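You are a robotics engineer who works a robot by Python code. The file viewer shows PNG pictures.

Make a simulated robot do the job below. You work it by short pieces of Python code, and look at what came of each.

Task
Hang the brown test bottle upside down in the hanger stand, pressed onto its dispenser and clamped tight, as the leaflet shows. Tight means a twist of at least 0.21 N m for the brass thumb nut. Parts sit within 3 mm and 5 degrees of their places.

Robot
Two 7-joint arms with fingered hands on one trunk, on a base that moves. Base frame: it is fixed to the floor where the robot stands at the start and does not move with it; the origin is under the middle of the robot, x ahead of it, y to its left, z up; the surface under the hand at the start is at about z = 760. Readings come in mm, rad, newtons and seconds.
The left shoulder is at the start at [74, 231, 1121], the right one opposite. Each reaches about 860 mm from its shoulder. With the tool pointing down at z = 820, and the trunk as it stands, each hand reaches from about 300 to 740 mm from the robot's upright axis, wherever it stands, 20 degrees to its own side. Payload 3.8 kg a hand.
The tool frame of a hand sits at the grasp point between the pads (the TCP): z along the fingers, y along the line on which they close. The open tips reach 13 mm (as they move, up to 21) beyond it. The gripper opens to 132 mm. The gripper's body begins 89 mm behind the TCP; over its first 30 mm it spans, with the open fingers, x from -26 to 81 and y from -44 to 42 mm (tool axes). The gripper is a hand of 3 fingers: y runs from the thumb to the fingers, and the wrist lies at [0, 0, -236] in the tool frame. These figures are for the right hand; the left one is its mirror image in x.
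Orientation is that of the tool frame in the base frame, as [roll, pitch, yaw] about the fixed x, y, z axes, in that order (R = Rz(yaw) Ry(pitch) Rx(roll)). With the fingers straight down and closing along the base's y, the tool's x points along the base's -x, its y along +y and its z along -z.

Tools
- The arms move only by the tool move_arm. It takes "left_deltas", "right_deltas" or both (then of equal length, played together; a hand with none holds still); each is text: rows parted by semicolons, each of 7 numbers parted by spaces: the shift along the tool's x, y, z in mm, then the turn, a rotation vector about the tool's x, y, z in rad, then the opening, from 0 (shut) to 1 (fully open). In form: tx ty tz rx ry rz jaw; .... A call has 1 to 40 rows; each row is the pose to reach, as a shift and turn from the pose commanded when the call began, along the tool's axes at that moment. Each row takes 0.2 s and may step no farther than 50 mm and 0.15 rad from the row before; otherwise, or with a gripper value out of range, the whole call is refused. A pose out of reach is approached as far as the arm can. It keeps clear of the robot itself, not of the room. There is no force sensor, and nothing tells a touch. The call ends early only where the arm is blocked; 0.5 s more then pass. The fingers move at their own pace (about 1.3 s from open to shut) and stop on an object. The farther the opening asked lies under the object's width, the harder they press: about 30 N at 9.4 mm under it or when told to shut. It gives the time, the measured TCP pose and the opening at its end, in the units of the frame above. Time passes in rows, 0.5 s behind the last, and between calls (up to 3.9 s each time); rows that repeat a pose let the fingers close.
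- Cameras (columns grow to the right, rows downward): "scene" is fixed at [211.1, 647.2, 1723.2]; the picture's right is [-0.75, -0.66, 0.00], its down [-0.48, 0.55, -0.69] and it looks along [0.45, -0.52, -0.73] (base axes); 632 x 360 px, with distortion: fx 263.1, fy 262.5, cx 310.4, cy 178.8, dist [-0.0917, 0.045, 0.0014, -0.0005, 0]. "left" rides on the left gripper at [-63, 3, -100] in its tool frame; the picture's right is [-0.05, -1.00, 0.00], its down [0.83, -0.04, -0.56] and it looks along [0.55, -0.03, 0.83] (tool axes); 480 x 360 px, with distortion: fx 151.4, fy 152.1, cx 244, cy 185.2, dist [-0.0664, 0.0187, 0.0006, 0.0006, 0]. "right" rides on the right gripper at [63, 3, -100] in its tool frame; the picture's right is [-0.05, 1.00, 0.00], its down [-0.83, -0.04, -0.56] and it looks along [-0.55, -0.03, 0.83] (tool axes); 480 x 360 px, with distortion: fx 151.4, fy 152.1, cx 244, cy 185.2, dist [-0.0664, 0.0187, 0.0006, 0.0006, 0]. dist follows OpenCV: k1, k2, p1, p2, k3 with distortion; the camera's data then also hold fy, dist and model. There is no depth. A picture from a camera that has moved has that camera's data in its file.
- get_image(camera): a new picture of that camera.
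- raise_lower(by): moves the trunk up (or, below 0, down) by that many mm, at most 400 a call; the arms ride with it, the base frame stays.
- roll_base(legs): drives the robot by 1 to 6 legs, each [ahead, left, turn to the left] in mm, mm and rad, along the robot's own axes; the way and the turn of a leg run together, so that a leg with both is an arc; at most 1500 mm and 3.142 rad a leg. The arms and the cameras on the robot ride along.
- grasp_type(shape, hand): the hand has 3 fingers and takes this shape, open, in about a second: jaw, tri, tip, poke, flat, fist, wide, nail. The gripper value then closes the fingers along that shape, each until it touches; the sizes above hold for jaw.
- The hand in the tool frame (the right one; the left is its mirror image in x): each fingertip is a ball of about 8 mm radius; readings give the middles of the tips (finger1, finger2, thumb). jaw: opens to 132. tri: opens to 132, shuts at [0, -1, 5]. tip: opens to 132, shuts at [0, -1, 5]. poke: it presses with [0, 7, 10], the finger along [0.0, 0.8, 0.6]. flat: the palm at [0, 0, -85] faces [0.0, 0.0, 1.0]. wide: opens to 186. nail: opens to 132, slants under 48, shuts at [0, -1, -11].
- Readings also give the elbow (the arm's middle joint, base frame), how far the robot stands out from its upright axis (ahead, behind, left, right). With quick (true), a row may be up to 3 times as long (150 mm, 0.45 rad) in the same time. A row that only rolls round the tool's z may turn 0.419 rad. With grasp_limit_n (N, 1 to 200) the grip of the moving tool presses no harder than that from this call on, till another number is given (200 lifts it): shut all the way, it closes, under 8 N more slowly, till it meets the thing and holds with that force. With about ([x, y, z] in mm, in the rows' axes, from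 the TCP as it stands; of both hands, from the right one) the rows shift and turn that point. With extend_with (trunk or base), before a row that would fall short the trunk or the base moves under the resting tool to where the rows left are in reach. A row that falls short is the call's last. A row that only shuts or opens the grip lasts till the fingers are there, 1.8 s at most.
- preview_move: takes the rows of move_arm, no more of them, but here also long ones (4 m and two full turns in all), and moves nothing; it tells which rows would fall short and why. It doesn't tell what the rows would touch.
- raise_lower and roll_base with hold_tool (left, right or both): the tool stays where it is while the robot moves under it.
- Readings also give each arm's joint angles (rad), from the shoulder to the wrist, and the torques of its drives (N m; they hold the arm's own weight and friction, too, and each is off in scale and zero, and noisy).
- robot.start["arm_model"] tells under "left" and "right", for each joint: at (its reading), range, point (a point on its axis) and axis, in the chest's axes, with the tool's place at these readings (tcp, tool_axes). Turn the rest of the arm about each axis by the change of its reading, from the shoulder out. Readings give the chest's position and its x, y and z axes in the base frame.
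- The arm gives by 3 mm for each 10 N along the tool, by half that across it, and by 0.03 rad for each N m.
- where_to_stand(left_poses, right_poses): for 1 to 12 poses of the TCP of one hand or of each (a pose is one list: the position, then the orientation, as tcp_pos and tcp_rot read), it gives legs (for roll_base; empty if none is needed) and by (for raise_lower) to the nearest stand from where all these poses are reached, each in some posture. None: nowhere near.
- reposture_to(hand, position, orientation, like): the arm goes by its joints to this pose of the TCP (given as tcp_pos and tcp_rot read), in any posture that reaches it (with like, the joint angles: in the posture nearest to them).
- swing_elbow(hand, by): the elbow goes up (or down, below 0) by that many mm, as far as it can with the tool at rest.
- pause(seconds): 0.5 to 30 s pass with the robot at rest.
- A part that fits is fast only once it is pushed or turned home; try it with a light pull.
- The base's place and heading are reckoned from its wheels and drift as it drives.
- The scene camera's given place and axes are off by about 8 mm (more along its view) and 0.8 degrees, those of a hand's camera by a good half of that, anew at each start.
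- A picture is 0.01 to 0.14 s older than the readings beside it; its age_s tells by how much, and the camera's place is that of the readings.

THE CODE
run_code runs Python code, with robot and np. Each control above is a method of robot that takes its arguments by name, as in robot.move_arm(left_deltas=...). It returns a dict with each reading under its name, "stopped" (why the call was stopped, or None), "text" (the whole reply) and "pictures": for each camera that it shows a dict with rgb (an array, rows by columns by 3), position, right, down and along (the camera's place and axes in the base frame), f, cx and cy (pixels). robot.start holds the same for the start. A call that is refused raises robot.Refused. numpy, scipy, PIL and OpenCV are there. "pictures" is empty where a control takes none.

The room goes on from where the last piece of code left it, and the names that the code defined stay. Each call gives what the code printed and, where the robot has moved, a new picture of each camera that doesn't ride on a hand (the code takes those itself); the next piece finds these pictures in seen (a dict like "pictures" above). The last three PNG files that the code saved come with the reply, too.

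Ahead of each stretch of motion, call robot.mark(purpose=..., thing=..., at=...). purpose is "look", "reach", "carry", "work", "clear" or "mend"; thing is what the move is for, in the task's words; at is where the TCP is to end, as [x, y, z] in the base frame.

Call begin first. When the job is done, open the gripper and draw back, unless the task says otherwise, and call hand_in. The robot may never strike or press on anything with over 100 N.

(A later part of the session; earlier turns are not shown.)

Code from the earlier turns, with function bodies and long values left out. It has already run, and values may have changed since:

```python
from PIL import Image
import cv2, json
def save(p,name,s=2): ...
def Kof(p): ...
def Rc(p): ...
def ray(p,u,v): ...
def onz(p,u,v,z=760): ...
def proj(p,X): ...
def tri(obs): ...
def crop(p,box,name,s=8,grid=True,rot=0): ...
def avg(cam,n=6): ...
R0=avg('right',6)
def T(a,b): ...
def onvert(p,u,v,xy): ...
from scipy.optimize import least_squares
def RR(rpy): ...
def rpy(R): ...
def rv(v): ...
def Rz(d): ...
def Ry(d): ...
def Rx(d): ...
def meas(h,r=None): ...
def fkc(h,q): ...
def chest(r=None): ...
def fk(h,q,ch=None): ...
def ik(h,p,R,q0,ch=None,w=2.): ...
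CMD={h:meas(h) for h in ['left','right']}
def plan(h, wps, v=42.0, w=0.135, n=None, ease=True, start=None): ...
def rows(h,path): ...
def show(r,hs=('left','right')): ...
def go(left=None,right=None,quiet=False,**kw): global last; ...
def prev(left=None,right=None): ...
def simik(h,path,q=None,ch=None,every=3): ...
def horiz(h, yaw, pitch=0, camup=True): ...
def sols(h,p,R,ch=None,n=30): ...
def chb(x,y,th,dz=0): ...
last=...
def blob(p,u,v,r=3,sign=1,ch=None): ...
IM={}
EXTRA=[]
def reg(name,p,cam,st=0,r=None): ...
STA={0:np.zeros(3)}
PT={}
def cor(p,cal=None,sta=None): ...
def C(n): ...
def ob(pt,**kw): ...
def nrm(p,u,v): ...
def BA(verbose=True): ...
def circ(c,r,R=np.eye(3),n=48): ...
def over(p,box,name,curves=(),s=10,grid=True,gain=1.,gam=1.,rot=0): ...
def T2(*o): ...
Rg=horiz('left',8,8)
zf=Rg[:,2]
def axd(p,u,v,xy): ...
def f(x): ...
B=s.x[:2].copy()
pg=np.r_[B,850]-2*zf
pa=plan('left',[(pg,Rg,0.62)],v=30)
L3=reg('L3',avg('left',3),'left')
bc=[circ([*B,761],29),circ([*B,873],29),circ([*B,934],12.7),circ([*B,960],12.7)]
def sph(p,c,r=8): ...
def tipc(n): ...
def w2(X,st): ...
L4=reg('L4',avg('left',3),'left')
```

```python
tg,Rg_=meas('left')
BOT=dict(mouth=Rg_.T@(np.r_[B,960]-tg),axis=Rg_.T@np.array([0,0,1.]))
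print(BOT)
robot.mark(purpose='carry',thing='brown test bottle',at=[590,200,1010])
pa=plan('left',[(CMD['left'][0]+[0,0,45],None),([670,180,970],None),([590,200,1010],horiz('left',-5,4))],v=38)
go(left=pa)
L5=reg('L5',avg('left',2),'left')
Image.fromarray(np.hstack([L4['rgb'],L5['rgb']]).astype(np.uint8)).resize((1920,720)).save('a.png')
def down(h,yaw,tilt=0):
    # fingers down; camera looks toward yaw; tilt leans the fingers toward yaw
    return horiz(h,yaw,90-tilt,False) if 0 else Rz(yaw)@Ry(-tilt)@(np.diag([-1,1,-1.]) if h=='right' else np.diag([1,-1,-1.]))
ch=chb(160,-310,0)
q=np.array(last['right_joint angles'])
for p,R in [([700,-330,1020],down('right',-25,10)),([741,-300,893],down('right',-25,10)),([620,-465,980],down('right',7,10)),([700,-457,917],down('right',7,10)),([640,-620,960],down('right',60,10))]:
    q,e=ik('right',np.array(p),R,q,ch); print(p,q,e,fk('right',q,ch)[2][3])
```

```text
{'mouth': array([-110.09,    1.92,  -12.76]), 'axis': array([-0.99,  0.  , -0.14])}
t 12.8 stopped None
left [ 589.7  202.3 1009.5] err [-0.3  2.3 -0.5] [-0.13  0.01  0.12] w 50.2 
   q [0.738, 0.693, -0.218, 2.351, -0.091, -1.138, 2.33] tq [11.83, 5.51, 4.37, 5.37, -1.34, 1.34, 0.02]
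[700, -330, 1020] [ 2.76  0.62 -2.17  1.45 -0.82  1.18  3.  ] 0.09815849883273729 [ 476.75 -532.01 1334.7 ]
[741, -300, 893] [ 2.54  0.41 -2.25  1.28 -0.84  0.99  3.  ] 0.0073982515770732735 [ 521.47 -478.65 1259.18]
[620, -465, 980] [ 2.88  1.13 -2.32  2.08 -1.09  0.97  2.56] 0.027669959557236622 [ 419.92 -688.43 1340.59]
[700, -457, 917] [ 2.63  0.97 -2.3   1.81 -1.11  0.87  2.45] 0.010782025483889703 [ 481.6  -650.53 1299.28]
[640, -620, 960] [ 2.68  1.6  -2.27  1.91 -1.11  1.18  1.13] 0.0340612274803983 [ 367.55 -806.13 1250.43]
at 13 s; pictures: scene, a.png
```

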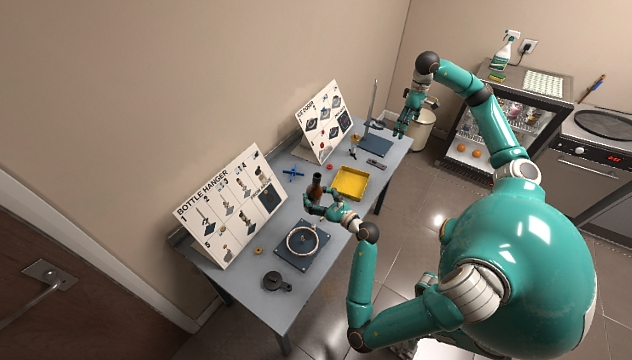

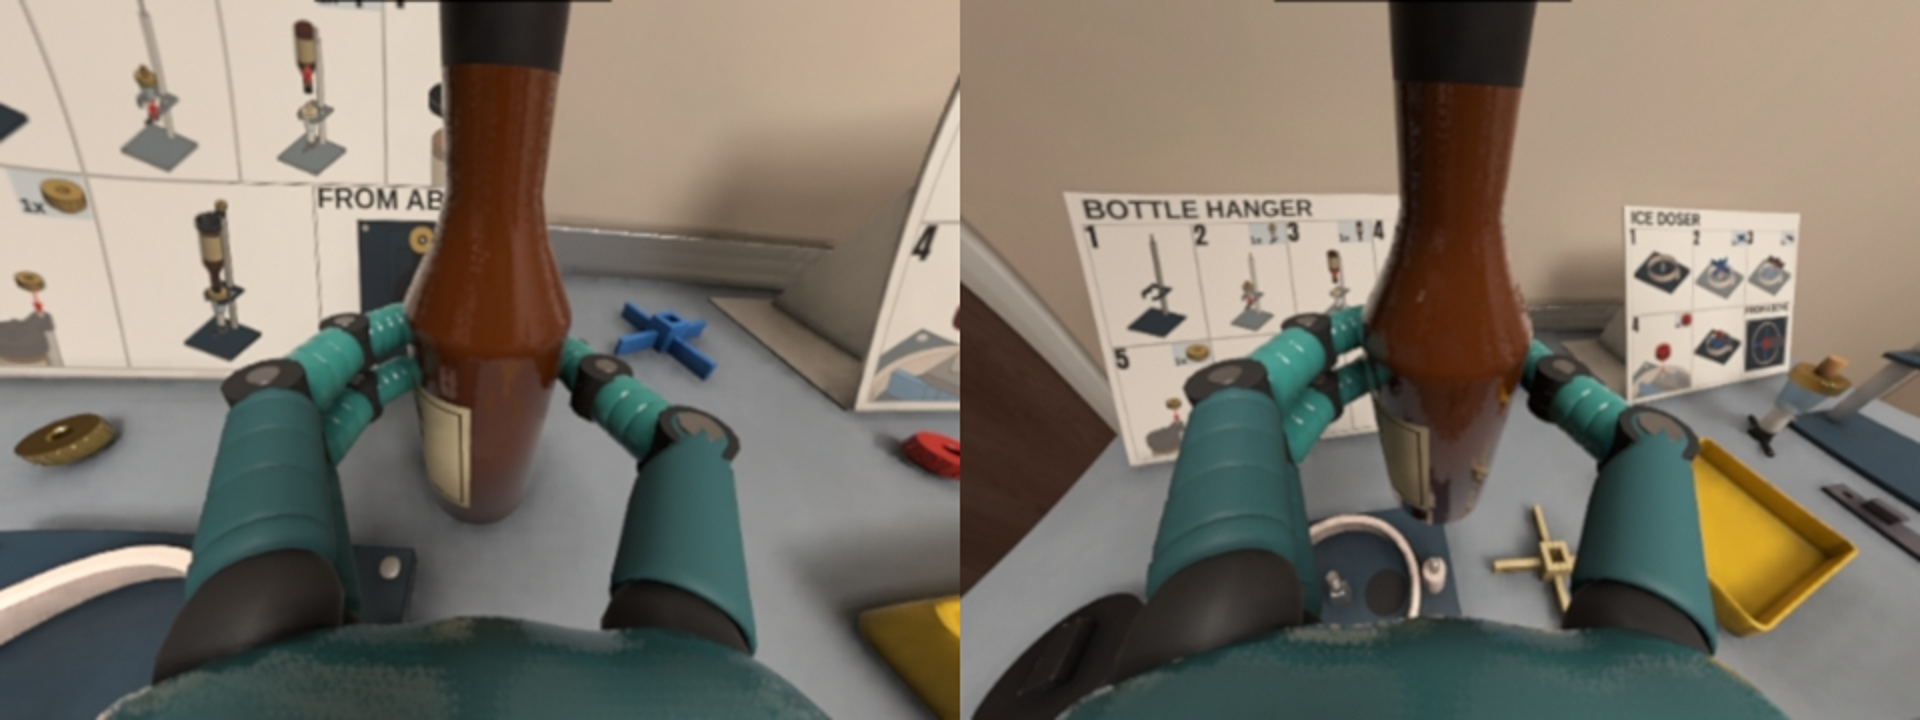

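```python
r=robot.get_image(camera='left'); print(r.get('t'),r.get('left_grip_width'),r.get('left_fingertips'))
L6=r['pictures']['left']
ims=[over(p,(180,0,310,280),None,(),4) for p in (L4,L5,L6)]
Image.fromarray(np.hstack(ims)).save('a.png')
print(last['left_fingertips'])
```

```text
None None None
[[-11.1, 32.8, 4.9], [12.1, 34.1, 4.5], [0.7, -31.8, 2.8]]
at 13 s; pictures: a.png
```

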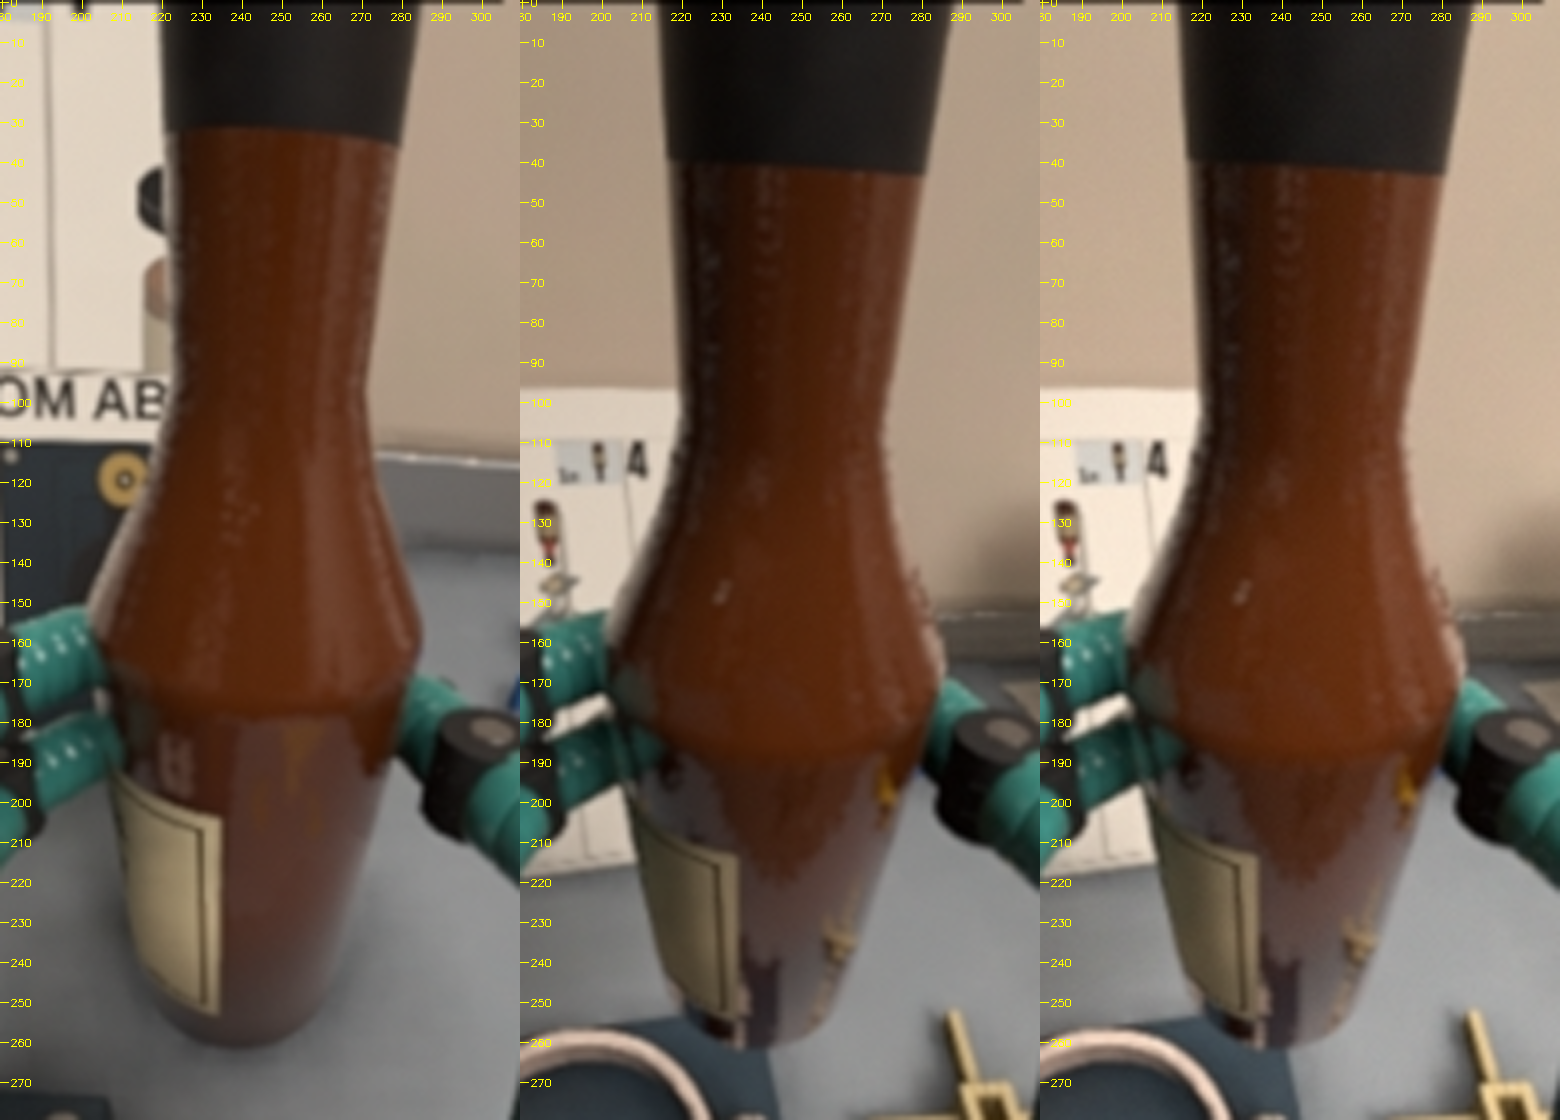

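```python
def edge(p,u,v,dirv=(1,0),r=3):
    a=np.asarray(p['rgb'],np.float32); t=np.arange(-r,r+.01,.1); d=np.array(dirv,float); d/=np.linalg.norm(d); n=np.array([-d[1],d[0]])
    prof=0
    for k in (-.7,0,.7):
        prof=prof+cv2.remap(a,(u+t*d[0]+k*n[0]).astype(np.float32)[None],(v+t*d[1]+k*n[1]).astype(np.float32)[None],cv2.INTER_CUBIC)[0]
    from scipy.ndimage import gaussian_filter1d
    g=np.linalg.norm(gaussian_filter1d(prof,5,axis=0,order=1,mode='nearest'),axis=1); i=g.argmax(); return (u+t[i]*d[0],v+t[i]*d[1])
def toolcam(p):
    q=cor(p,sta={p['st']:np.zeros(3),0:np.zeros(3)}); t,R=p['tcp']; z=dict(q)
    z.update(position=R.T@(q['position']-t),right=R.T@q['right'],down=R.T@q['down'],along=R.T@q['along']); return z
def lined(p,u,v,a,d):
    o,r=ray(p,u,v); n=np.cross(r,d); n/=np.linalg.norm(n); return abs(np.dot(a-o,n))
def rimres(p,u,v,c,d):
    o,r=ray(p,u,v); t=np.dot(c-o,d)/np.dot(r,d); return np.linalg.norm(o+t*r-c)
def circpx(p,u,v,c,d,r):
    a=np.cross(d,[0.3,0.9,0.1]);a/=np.linalg.norm(a); uv=proj(p,circ(c,r,np.array([a,np.cross(d,a),d]).T,n=200))
    A=uv[:-1];Bq=uv[1:];w=Bq-A;t=np.clip((((u,v)-A)*w).sum(1)/(w*w).sum(1),0,1); return np.linalg.norm(A+t[:,None]*w-(u,v),axis=1).min()
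def botobs(p,g):
    return dict(neck=[edge(p,*x) for x in g['neck']],body=[edge(p,*x) for x in g['body']],band=[edge(p,*x,(0,1)) for x in g['band']],base=[edge(p,*x,(0,1)) for x in g['base']])
g4=botobs(L4,dict(neck=[(219.5,6),(283,6),(220.5,25),(280.5,25)],body=[(206,195),(212,230),(275.5,200),(268,228)],band=[(235,31.5),(250,31.5),(268,34)],base=[(240,261)]))
g5=botobs(L5,dict(neck=[(214.5,6),(286.5,6),(216,32),(282,32)],body=[(207.5,205),(213,232),(273.5,208),(264,236)],band=[(230,40),(250,41),(268,42)],base=[(238,261.5)]))
print(g4,g5)
def botres(p,g,m,d,rn,rb,hb,H=200):
    return [lined(p,*x,m,d)-rn for x in g['neck']]+[lined(p,*x,m,d)-rb for x in g['body']]+[.5*circpx(p,*x,m-d*hb,d,rn) for x in g['band']]+[circpx(p,*x,m-d*H,d,rb) for x in g['base']]
p4=toolcam(L4); p5=toolcam(L5)
s=least_squares(lambda x:botres(p4,g4,BOT['mouth']+[0,x[0],x[1]],BOT['axis'],*x[2:])+[x[1]/2],[0,0,12.7,28.5,24]); print(s.x,s.fun)
m4=BOT['mouth']+[0,*s.x[:2]]; BP=s.x[2:].copy()
def fitbot(p,g,m0,d0):
    def un(x): 
        d=d0+[0,x[3],x[4]]; return m0+x[:3],d/np.linalg.norm(d)
    s=least_squares(lambda x:botres(p,g,*un(x),*BP),np.zeros(5)); m,d=un(s.x)
    print('mouth',m,'axis',d,'tilt',np.degrees(np.arcsin(d[1:])),'axis at x=0',m-d*m[0]/d[0],'res',s.fun); return m,d
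fitbot(p4,g4,m4,BOT['axis']); m5,d5=fitbot(p5,g5,m4,BOT['axis'])
```

```text
{'neck': [(np.float64(219.5), np.float64(6.0)), (np.float64(284.0), np.float64(6.0)), (np.float64(220.0), np.float64(25.0)), (np.float64(281.2), np.float64(25.0))], 'body': [(np.float64(206.5), np.float64(195.0)), (np.float64(212.3), np.float64(230.0)), (np.float64(274.4), np.float64(200.0)), (np.float64(266.0), np.float64(228.0))], 'band': [(np.float64(235.0), np.float64(31.400000000000002)), (np.float64(250.0), np.float64(32.0)), (np.float64(268.0), np.float64(33.800000000000004))], 'base': [(np.float64(240.0), np.float64(261.9))]} {'neck': [(np.float64(214.3), np.float64(6.0)), (np.float64(287.1), np.float64(6.0)), (np.float64(215.8), np.float64(32.0)), (np.float64(282.8), np.float64(32.0))], 'body': [(np.float64(206.8), np.float64(205.0)), (np.float64(212.6), np.float64(232.0)), (np.float64(273.2), np.float64(208.0)), (np.float64(263.9), np.float64(236.0))], 'band': [(np.float64(230.0), np.float64(40.400000000000006)), (np.float64(250.0), np.float64(41.300000000000004)), (np.float64(268.0), np.float64(42.5))], 'base': [(np.float64(238.0), np.float64(261.8))]}
[ 2.03 -0.77 13.46 29.22 24.78] [-0.3   0.27 -0.23  0.27  0.19  0.24  0.03 -0.75  0.01  0.04  0.05  0.31 -0.38]
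mouth [-110.08    3.58  -13.44] axis [-0.99 -0.   -0.14] tilt [-0.01 -7.92] axis at x=0 [0.   3.61 1.87] res [-0.01 -0.02  0.04  0.01 -0.03 -0.23  0.19 -0.42  0.03  0.03  0.09  0.15]
mouth [-105.05    1.05  -24.07] axis [-0.98  0.   -0.2 ] tilt [  0.16 -11.49] axis at x=0 [ 0.    0.75 -2.71] res [ 0.04  0.01  0.02 -0.   -0.05 -0.19  0.1  -0.3   0.01  0.03  0.05  0.15]
at 13 s; pictures: none, as the robot has not moved
```

```python
last=robot.pause(seconds=0.5); print(last['left_grip_width'],last['left_fingertips'])
L6=reg('L6',avg('left',3),'left')
def autobot(n,m,d):
    p=toolcam(IM[n]); im=IM[n]
    def side(h,r):
        c=m-d*h; v=c-p['position']; s=np.cross(d,v); s/=np.linalg.norm(s); w=np.cross(d,s); D=abs(v@w); w=w*np.sign(-(v@w))
        k=r/D; return [proj(p,c+r*(sg*s*np.sqrt(1-k*k)+w*k)) for sg in (-1,1)],c,s,w
    for it in range(2):
        g=dict(neck=[],body=[],band=[],base=[])
        for h in (BP[2]-10,BP[2]-3):
            g['neck']+=[x for x in side(h,BP[0])[0] if x[1]>4]
        for h in (140,180): g['body']+=side(h,BP[1])[0]
        _,c,s,w=side(BP[2],BP[0]); g['band']=[proj(p,c+BP[0]*(w*np.cos(a)+s*np.sin(a))) for a in (-.5,0,.5)]
        _,c,s,w=side(200,BP[1]); g['base']=[proj(p,c+BP[1]*w)]
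        g=botobs(im,g); m,d=fitbot(p,g,m,d)
    return m,d
m6,d6=autobot('L6',m5,d5)
Image.fromarray(np.hstack([over(p,(180,0,310,280),None,(),4) for p in (L5,L6)])).save('a.png')
```

```text
50.2 [[-11.1, 32.8, 4.9], [12.1, 34.1, 4.5], [0.7, -31.8, 2.8]]
mouth [-105.05    1.12  -24.34] axis [-0.98  0.   -0.2 ] tilt [  0.13 -11.63] axis at x=0 [ 0.    0.89 -2.71] res [-0.03 -0.03 -0.04  0.16  0.06 -0.29 -0.2   0.07  0.01  0.05  0.11]
mouth [-105.02    1.13  -24.42] axis [-0.98  0.   -0.2 ] tilt [  0.13 -11.67] axis at x=0 [ 0.    0.88 -2.73] res [-0.   -0.04 -0.02  0.16  0.01 -0.31 -0.18  0.08  0.02  0.07  0.13]
at 13 s; pictures: scene, a.png
```

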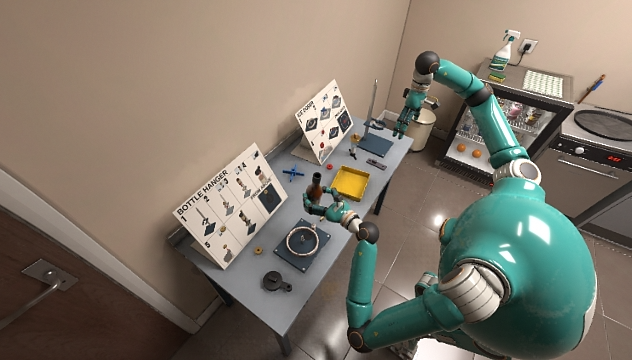

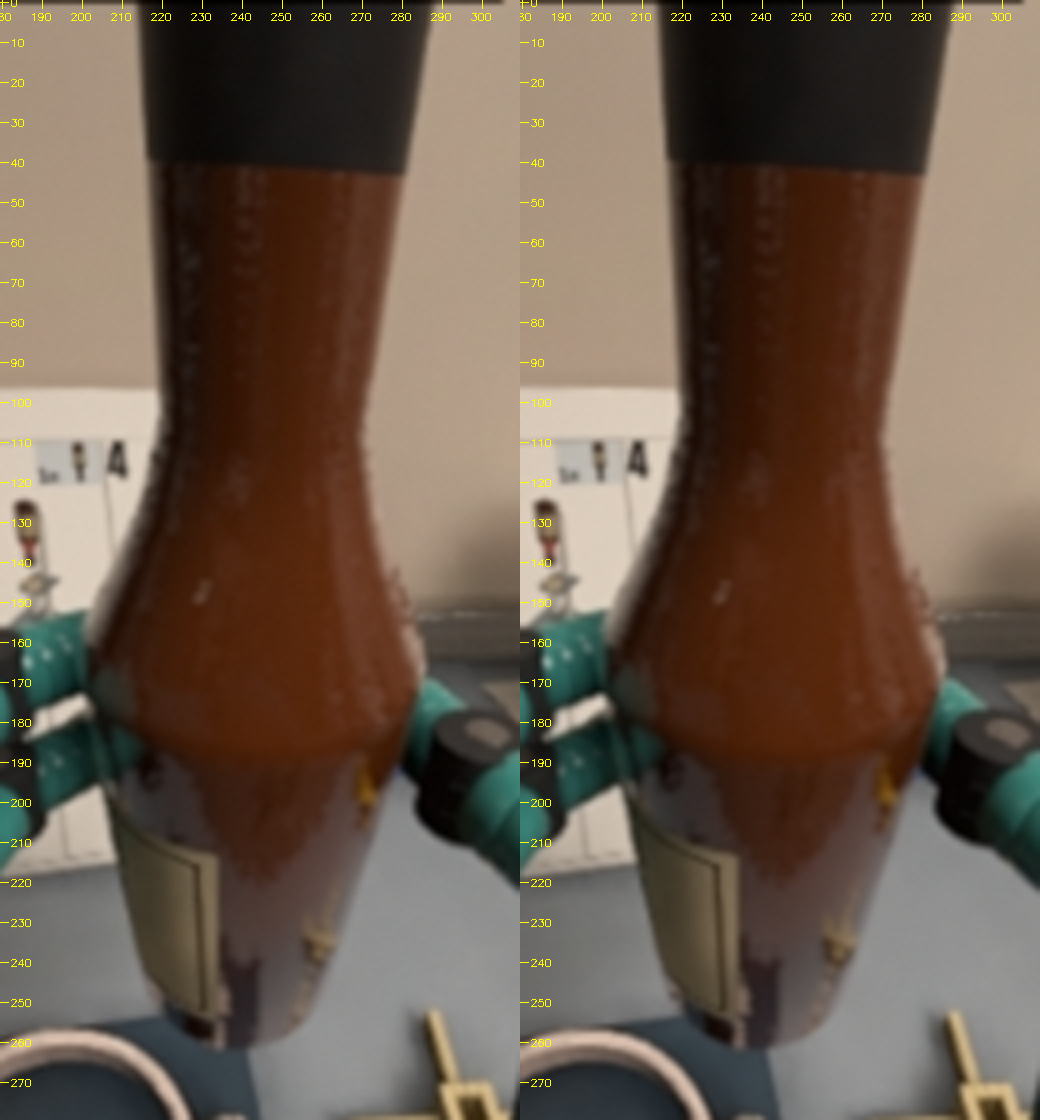

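```python
p0,R0_=CMD['left']
n=15; sp=np.minimum(1,np.minimum((np.arange(n)+1)/3.,(n-np.arange(n))/4.)); ang=np.cumsum(sp)/sp.sum()*180
pa=[(p0,R0_@Rz(a),0.) for a in ang]
prev(left=pa)
robot.mark(purpose='carry',thing='brown test bottle',at=[590,200,1010])
go(left=pa); print(last['left_fingertips'])
L7=reg('L7',avg('left',3),'left')
m7,d7=autobot('L7',m6,d6)
Image.fromarray(np.hstack([over(p,(120,0,370,300),None,(),3) for p in (L6,L7)])).save('a.png')
```

```text
every row is in reach
left fingertips at the last pose, as now bent (base frame): [[591.0, 167.0, 998.0], [593.0, 166.0, 1022.0], [596.0, 232.0, 1010.0]]
t 16.8 stopped None
left [ 589.4  201.2 1011.3] err [-0.6  1.2  1.3] [ 0.19 -0.02 -0.19] w 49.6 
   q [1.389, 1.377, -1.145, 2.384, -0.178, -1.258, 0.129] tq [13.19, 7.26, 6.93, 1.1, -1.78, -0.36, 0.0]
[[-11.1, 32.8, 4.9], [12.7, 33.4, 4.7], [-0.3, -33.1, 3.2]]
mouth [-105.44    1.88  -24.89] axis [-0.98  0.   -0.21] tilt [  0.16 -12.17] axis at x=0 [ 0.    1.58 -2.15] res [ 0.22 -0.31 -0.05  0.21  0.05 -0.25 -0.14  0.08  0.04  0.03  0.07]
mouth [-106.4     1.7   -22.37] axis [-0.98  0.   -0.2 ] tilt [  0.28 -11.4 ] axis at x=0 [ 0.    1.16 -0.9 ] res [ 0.48 -0.36  0.48  0.08 -1.37 -0.45  0.63  0.    0.01  0.05  0.26]
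at 17 s; pictures: scene, a.png
```

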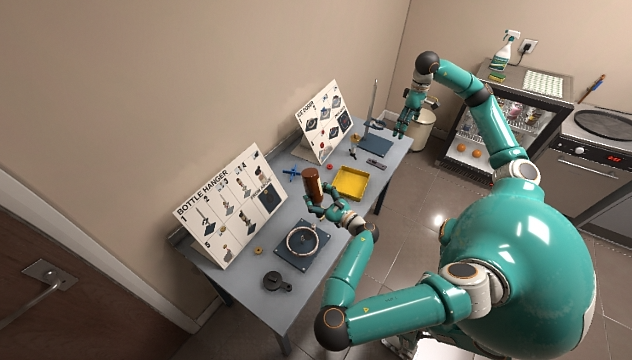

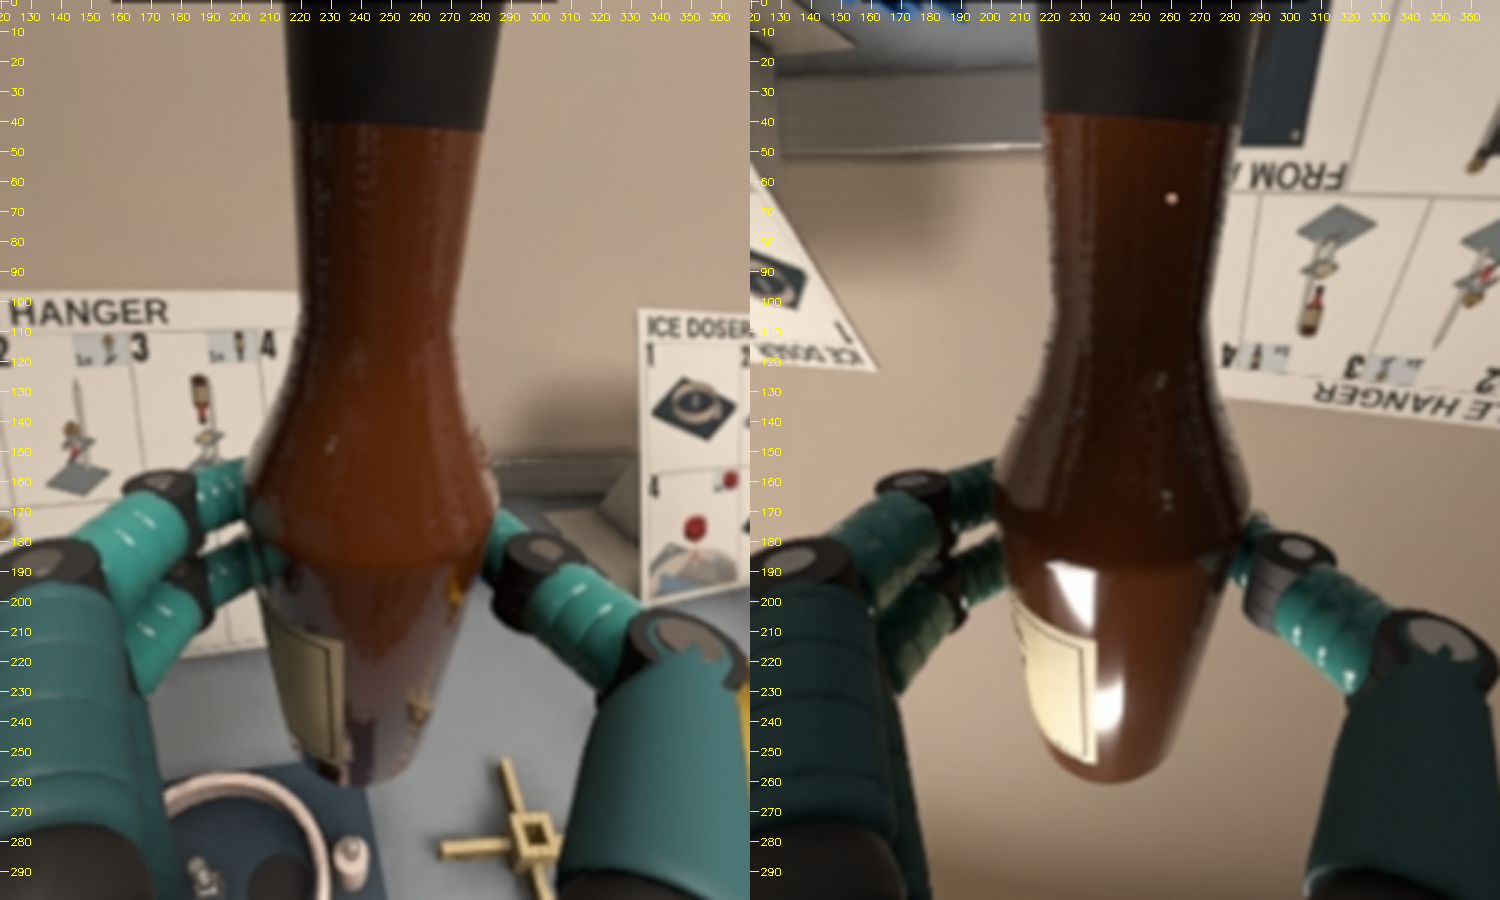

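```python
def basepose(r): return np.array(r['robot x, y, heading'],float)
b0=basepose(last); print(b0)
robot.mark(purpose='reach',thing='dispenser',at=[630,-500,1147])
r=robot.roll_base(legs=[[160,-310,0]]); last=r; print(r['text'])
for h in ['left','right']: CMD[h]=meas(h)
STA[1]=np.zeros(3)
R1=reg('R1',avg('right',5),'right',1); L8=reg('L8',avg('left',2),'left',1); S2=reg('S2',avg('scene',5),'scene')
over(R1,(0,0,480,360),'a.png',(),3)
m8,d8=autobot('L8',m7,d7)
```

```text
[ 1.4 -1.6 -0. ]
t: 20.4
left_tcp_pos: [747.6, -119.3, 1010.3]
left_tcp_rot: [-3.125, -1.499, -0.117]
left_grip_width: 49.6
left_shape: jaw
left_fingertips: [[-11.1, 32.8, 4.9], [12.7, 33.4, 4.7], [-0.3, -33.1, 3.2]]
left_joint angles: [1.388, 1.375, -1.143, 2.384, -0.176, -1.26, 0.129]
left_joint torques: [12.96, 7.86, 6.94, 1.28, -1.83, -0.34, 0.03]
left_elbow: [424.3, 186.3, 1077.8]
right_tcp_pos: [623.2, -508.6, 1147.4]
right_tcp_rot: [-3.14, 0.0, 3.131]
right_grip_width: 132.1
right_shape: jaw
right_fingertips: [[11.7, 74.1, 4.8], [-11.8, 73.9, 4.7], [0.2, -75.3, 3.7]]
right_joint angles: [2.285, 1.178, -1.105, 1.587, -1.138, 2.019, 2.637]
right_joint torques: [12.74, 1.85, 6.22, -1.15, 0.1, 0.01, 0.04]
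right_elbow: [470.6, -722.2, 1243.5]
trunk travel left (down, up): [-395.0, 86.0]
robot x, y, heading: [150.6, -314.4, -0.012]
stands out: [609.0, 280.0, 568.0, 479.0]
chest position: [192.1, -314.0, 1095.7]
chest axes: [[0.9102, -0.0095, -0.414], [0.0106, 0.9999, 0.0002], [0.414, -0.0046, 0.9103]]
mouth [-106.22    1.38  -22.12] axis [-0.98  0.01 -0.2 ] tilt [  0.43 -11.29] axis at x=0 [ 0.    0.56 -0.9 ] res [ 0.37  0.59  0.09 -1.   -0.38  0.49  0.3   0.14  0.23  0.1 ]
mouth [-105.5     1.4   -23.41] axis [-0.98  0.01 -0.2 ] tilt [  0.43 -11.79] axis at x=0 [ 0.    0.59 -1.39] res [ 0.16  0.43  0.04 -1.12 -0.33  0.54  0.01  0.02  0.01  0.19]
at 20 s; pictures: scene, a.png
```

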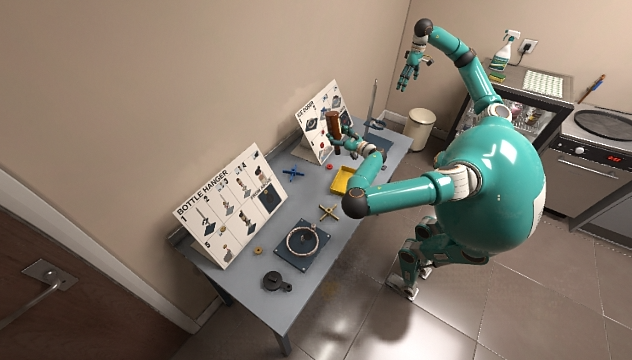

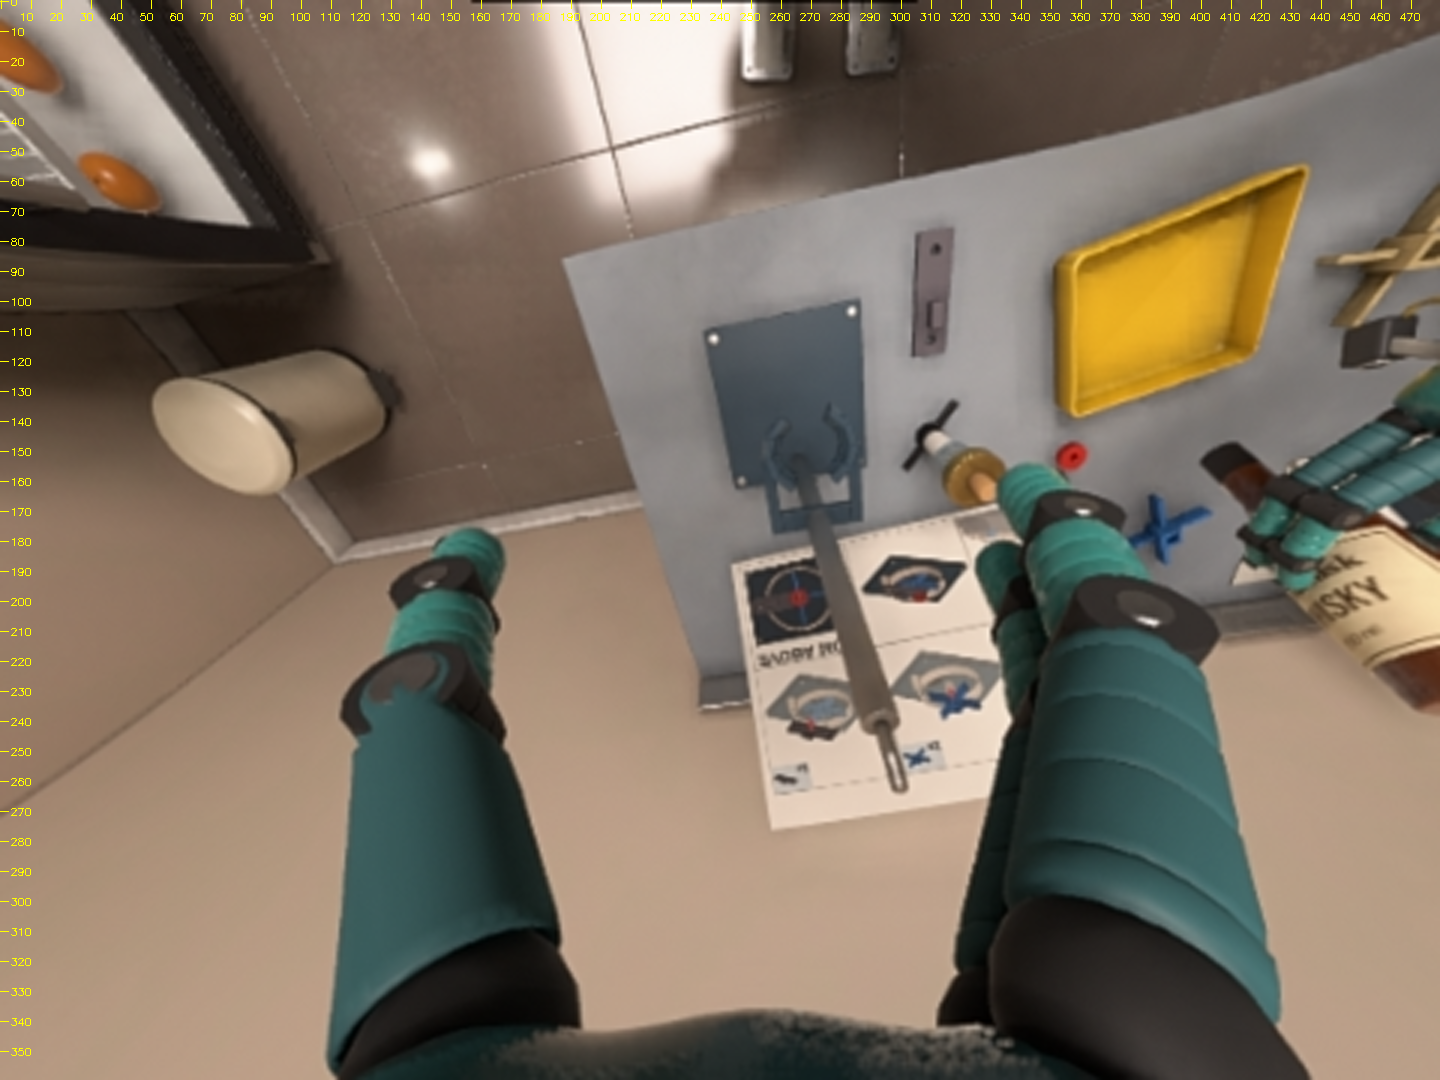

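```python
over(R1,(225,65,375,190),'a.png',(),10,gam=.8)
over(R1,(235,180,345,280),'b.png',(),10)
```

```text
at 20 s; pictures: a.png, b.png
```

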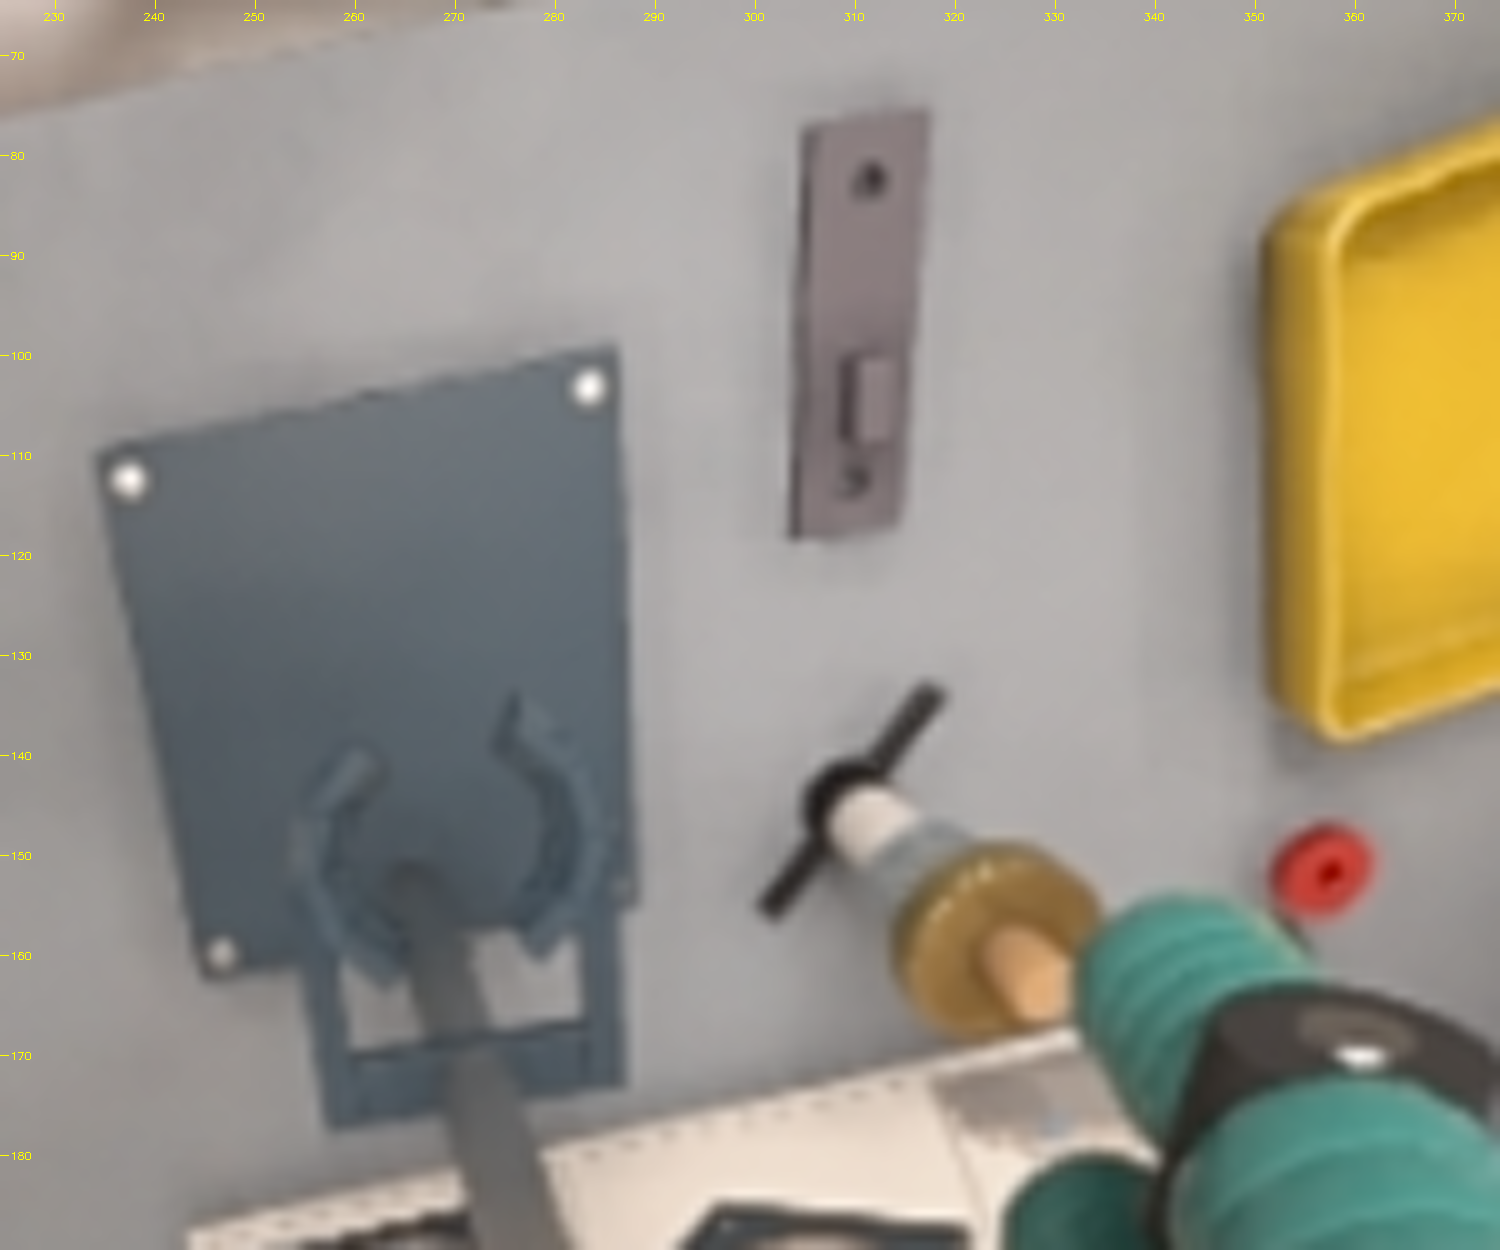

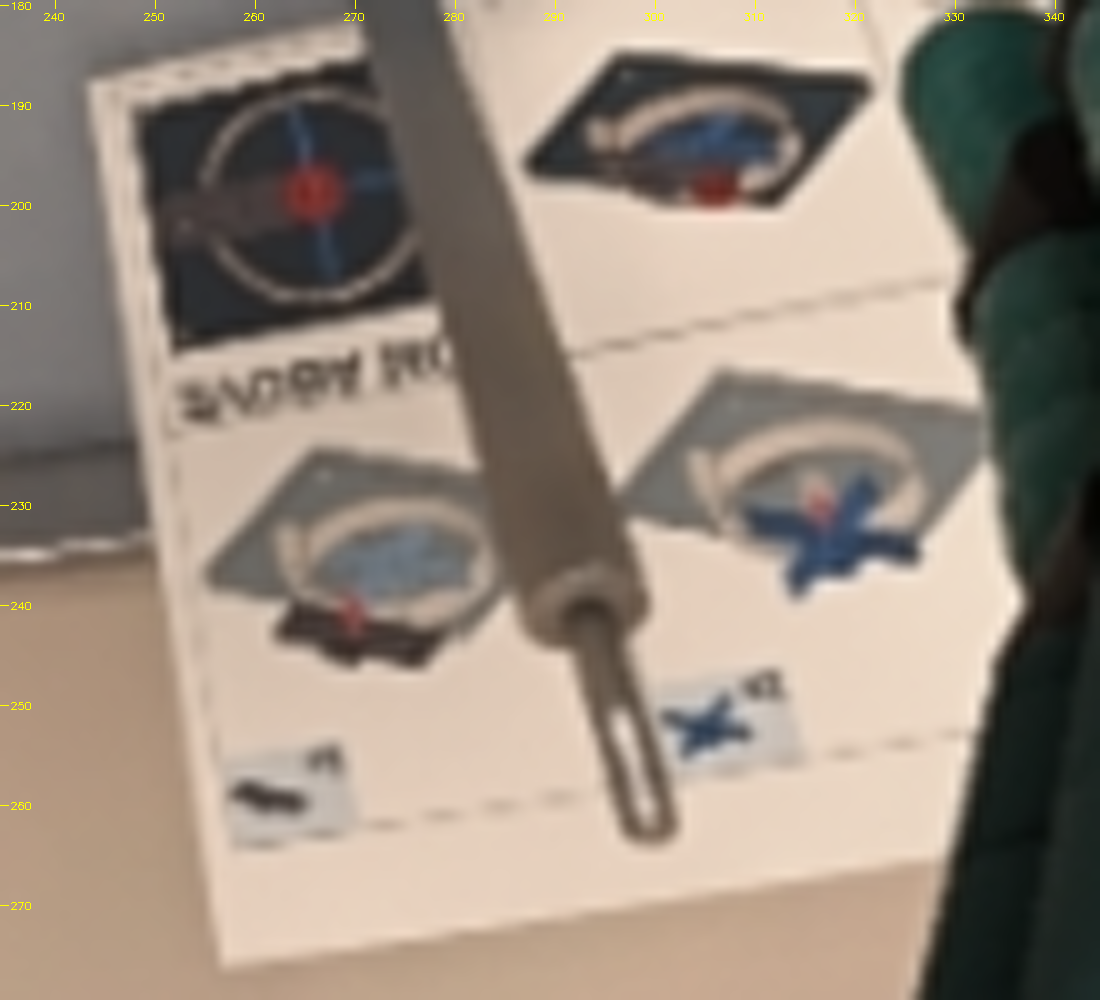

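```python
REF=1
ob('stFL',R1=blob(R1,283.5,103)); ob('stFR',R1=blob(R1,237.3,112.3),R0=blob(R0,151.5,167,2)); ob('stBR',R1=blob(R1,246.7,159.8,2)); ob('stBL',R0=blob(R0,200.7,195.2,2),R1=(286.5,153,.8))
ob('plhole',R1=(311.7,82.3)); ob('red',R1=(357.6,151.7)); ob('tblR',R1=(187.5,86.3,1))
ob('lev1',R1=(317.7,133.8),R0=(224,180.5),S0=(355.5,158.7)); ob('lev2',R1=(301.5,155.2),S0=(349,149.3))
ob('forkBL',R1=(287.2,173),R0=(184.3,218.8),S1=(362.8,123.8)); ob('forkBR',R1=(257.3,177.5))
ob('postsh',R1=(293.2,240),S1=(375,85)); ob('posttop',R1=(299.6,262),S1=(375.7,78.7))
ob('collar',R1=(325,160,.8),R0=(215.3,209,.8),S0=(355,137.3,.8))
ob('leafB2',R1=(243.3,187.5,1),S1=(353.2,124,1),R0=(174.5,220.5,1))
ob('red2',R1=(265.8,198.8),S1=(344,121),R0=(189.6,230.3))
EXTRA[:]=[lambda pt,c,s:[(pt['tblL'][2]-pt['tblR'][2])/1,(pt['tblL'][2]-760)/6]+[(pt[k][2]-pt['iceFL'][2])/.5 for k in ['iceFR','iceBL','iceBR']]+[(pt[k][2]-pt['stFL'][2])/.5 for k in ['stFR','stBL','stBR']]+[(pt['forkBL'][2]-pt['forkBR'][2])/.5,(pt['lev1'][2]-pt['lev2'][2])/.5]+list((pt['postsh']-pt['posttop'])[:2]/.5)+list((pt['cork']-pt['collar'])[:2]/.5)]
PT['forkBR']=np.array([775,-490,893.])
BA()
```

```text
scene [-1.49  7.63 -2.14] [-0.71 -0.01 -0.48]
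left [-0.32  0.74 -2.79] [ 0.09  0.09 -0.18]
right [-1.68  0.31  0.24] [ 0.02 -0.1   0.03]
st 0 [-3.32  0.76] 0.3077348102701105
rms 0.4167835309660761 extra [ 0.03  0.06  0.03 -0.05  0.06  0.03  0.12  0.    0.    0.06 -0.15  0.08 -0.03 -0.  ]
caphole [484.61 442.44 776.09] S0:0.1 L0:0.2
collar [ 738.29 -299.99  879.01] R1:0.3 R0:0.2 S0:0.3
cork [ 738.27 -299.99  901.74] S0:0.5 R0:0.3
forkBL [ 761.55 -404.06  897.6 ] R1:0.3 R0:0.3 S1:0.1
forkBR [ 771.27 -482.72  897.6 ] R1:0.0
iceBL [621.73 372.41 774.34] S0:0.4 R0:0.1 L1:0.2
iceBR [643.58 199.48 774.4 ] S0:0.8 L1:0.4 L2:0.1
iceFL [491.15 355.96 774.37] S0:0.2 R0:0.3 L0:0.2
iceFR [513.17 185.4  774.38] S0:0.1 R0:0.1 L0:0.1
leafA [711.93 559.55 761.54] S0:0.2 R0:0.7 L1:0.3 L2:0.3
leafB [ 805.66 -118.38  763.67] S0:0.1 R0:0.7 L1:0.5 L2:0.8
leafB2 [ 891.14 -528.22  771.03] R1:0.7 S1:0.5 R0:1.1
leafTL [ 860.58  585.39 1024.29] S0:0.2 L1:0.1
leafTR [ 938.57  170.03 1024.12] S0:0.1 L1:0.1 L2:0.0
lev1 [ 701.81 -279.35  763.16] R1:0.1 R0:0.1 S0:0.3
lev2 [ 772.98 -321.13  763.13] R1:0.1 S0:0.2
nut [676.61 419.68 772.68] S0:0.2 R0:0.7 L1:0.2 L2:0.5
nutpic [792.16 477.47 871.05] S0:0.2 R0:0.3 L1:0.3 L2:0.3
plhole [ 560.99 -324.67  771.13] S0:0.2 R0:0.2 L0:0.3 R1:0.1
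postsh [ 755.1  -444.95 1107.71] R1:0.1 S1:0.3
posttop [ 755.17 -444.99 1141.2 ] R1:0.1 S1:0.3
red [ 764.86 -135.48  776.28] S0:0.4 R0:0.2 L1:0.2 L2:0.9 R1:0.4
red2 [ 909.22 -448.36  820.08] R1:0.2 S1:0.3 R0:0.0
redpic [ 858.07 -182.98  831.84] S0:0.3 R0:0.3 L1:0.7 L2:0.7
stBL [ 762.76 -377.15  775.56] R0:0.9 R1:1.7
stBR [ 772.95 -509.46  775.5 ] R1:0.0
stFL [ 607.5  -397.55  775.5 ] S0:0.7 R0:0.0 R1:0.2
stFR [ 624.55 -528.35  775.51] R1:0.1 R0:0.1
tblL [387.26 566.62 760.38] S0:0.4 L0:0.3
tblR [ 549.16 -660.27  760.35] S1:0.3 R0:0.5 R1:0.2
at 20 s; pictures: none, as the robot has not moved
```

```python
print('ring',onz(C('R1'),269.3,149,899))
D=np.array([738.3,-300.]); Rd=down('right',-8,8)
pa=plan('right',[([668,-415,1035],down('right',-4,4),0.6)])
pb=plan('right',[([715,-320,975],Rd,0.36),(np.r_[D,893],Rd,0.36)],start=(pa[-1][0],pa[-1][1]))
prev(right=pa+pb)
robot.mark(purpose='reach',thing='dispenser',at=[738,-300,893])
go(right=pa)
R2=reg('R2',avg('right',5),'right',1)
over(R2,(0,0,480,360),'a.png',(),3)
```

```text
ring [ 693.32 -452.94  899.  ]
every row is in reach
right fingertips at the last pose, as now bent (base frame): [[738.0, -224.0, 887.0], [762.0, -228.0, 890.0], [729.0, -373.0, 889.0]]
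t 22.1 stopped None
right [ 669.1 -415.6 1034. ] err [ 1.1 -0.6 -1. ] [-0.09  0.05 -0.17] w 83.2 
   q [2.32, 0.998, -1.45, 1.641, -1.227, 1.609, 2.78] tq [13.9, 3.58, 7.09, -1.22, 0.0, -0.1, 0.03]
at 22 s; pictures: scene, a.png
```

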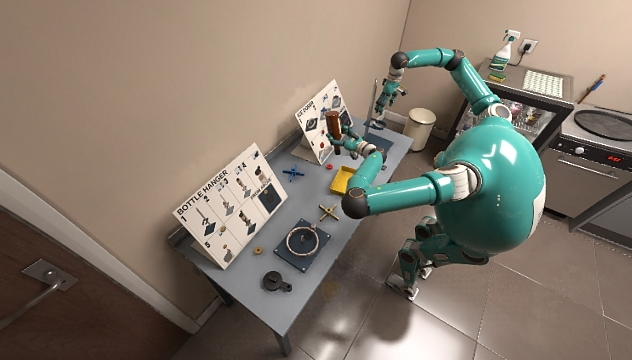

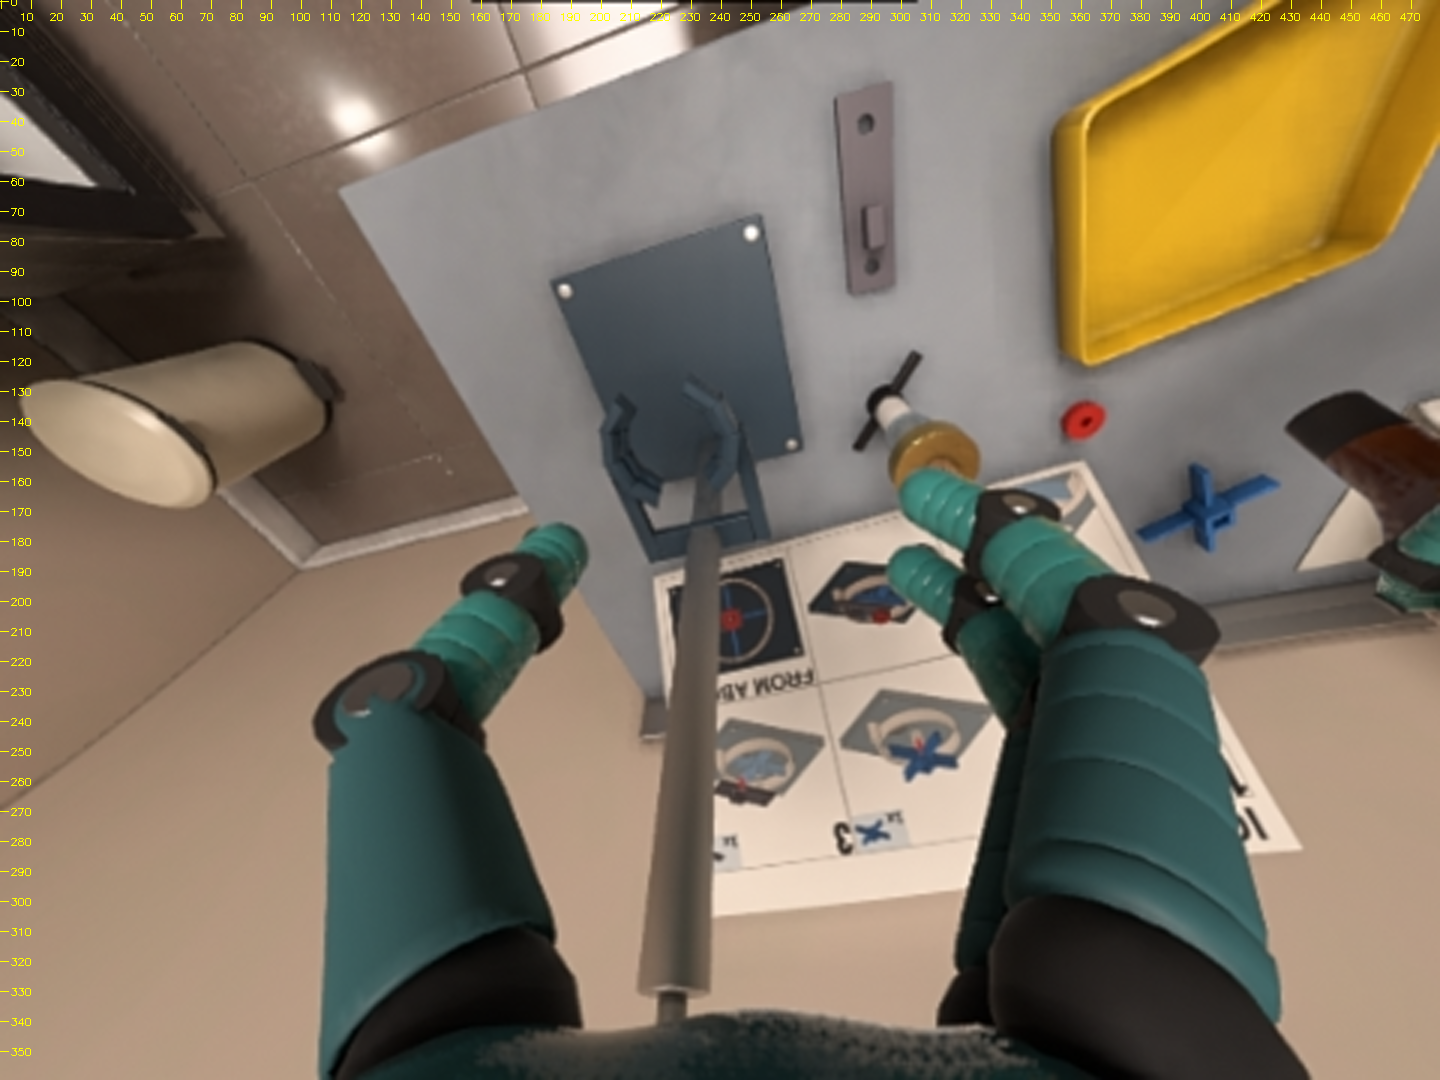

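```python
over(R2,(190,115,275,195),'a.png',(),16,gain=1.6,gam=.9)
over(R2,(275,105,380,175),'b.png',(),12)
over(R2,(175,290,365,360),'c.png',(),8)
```

```text
at 22 s; pictures: a.png, b.png, c.png
```

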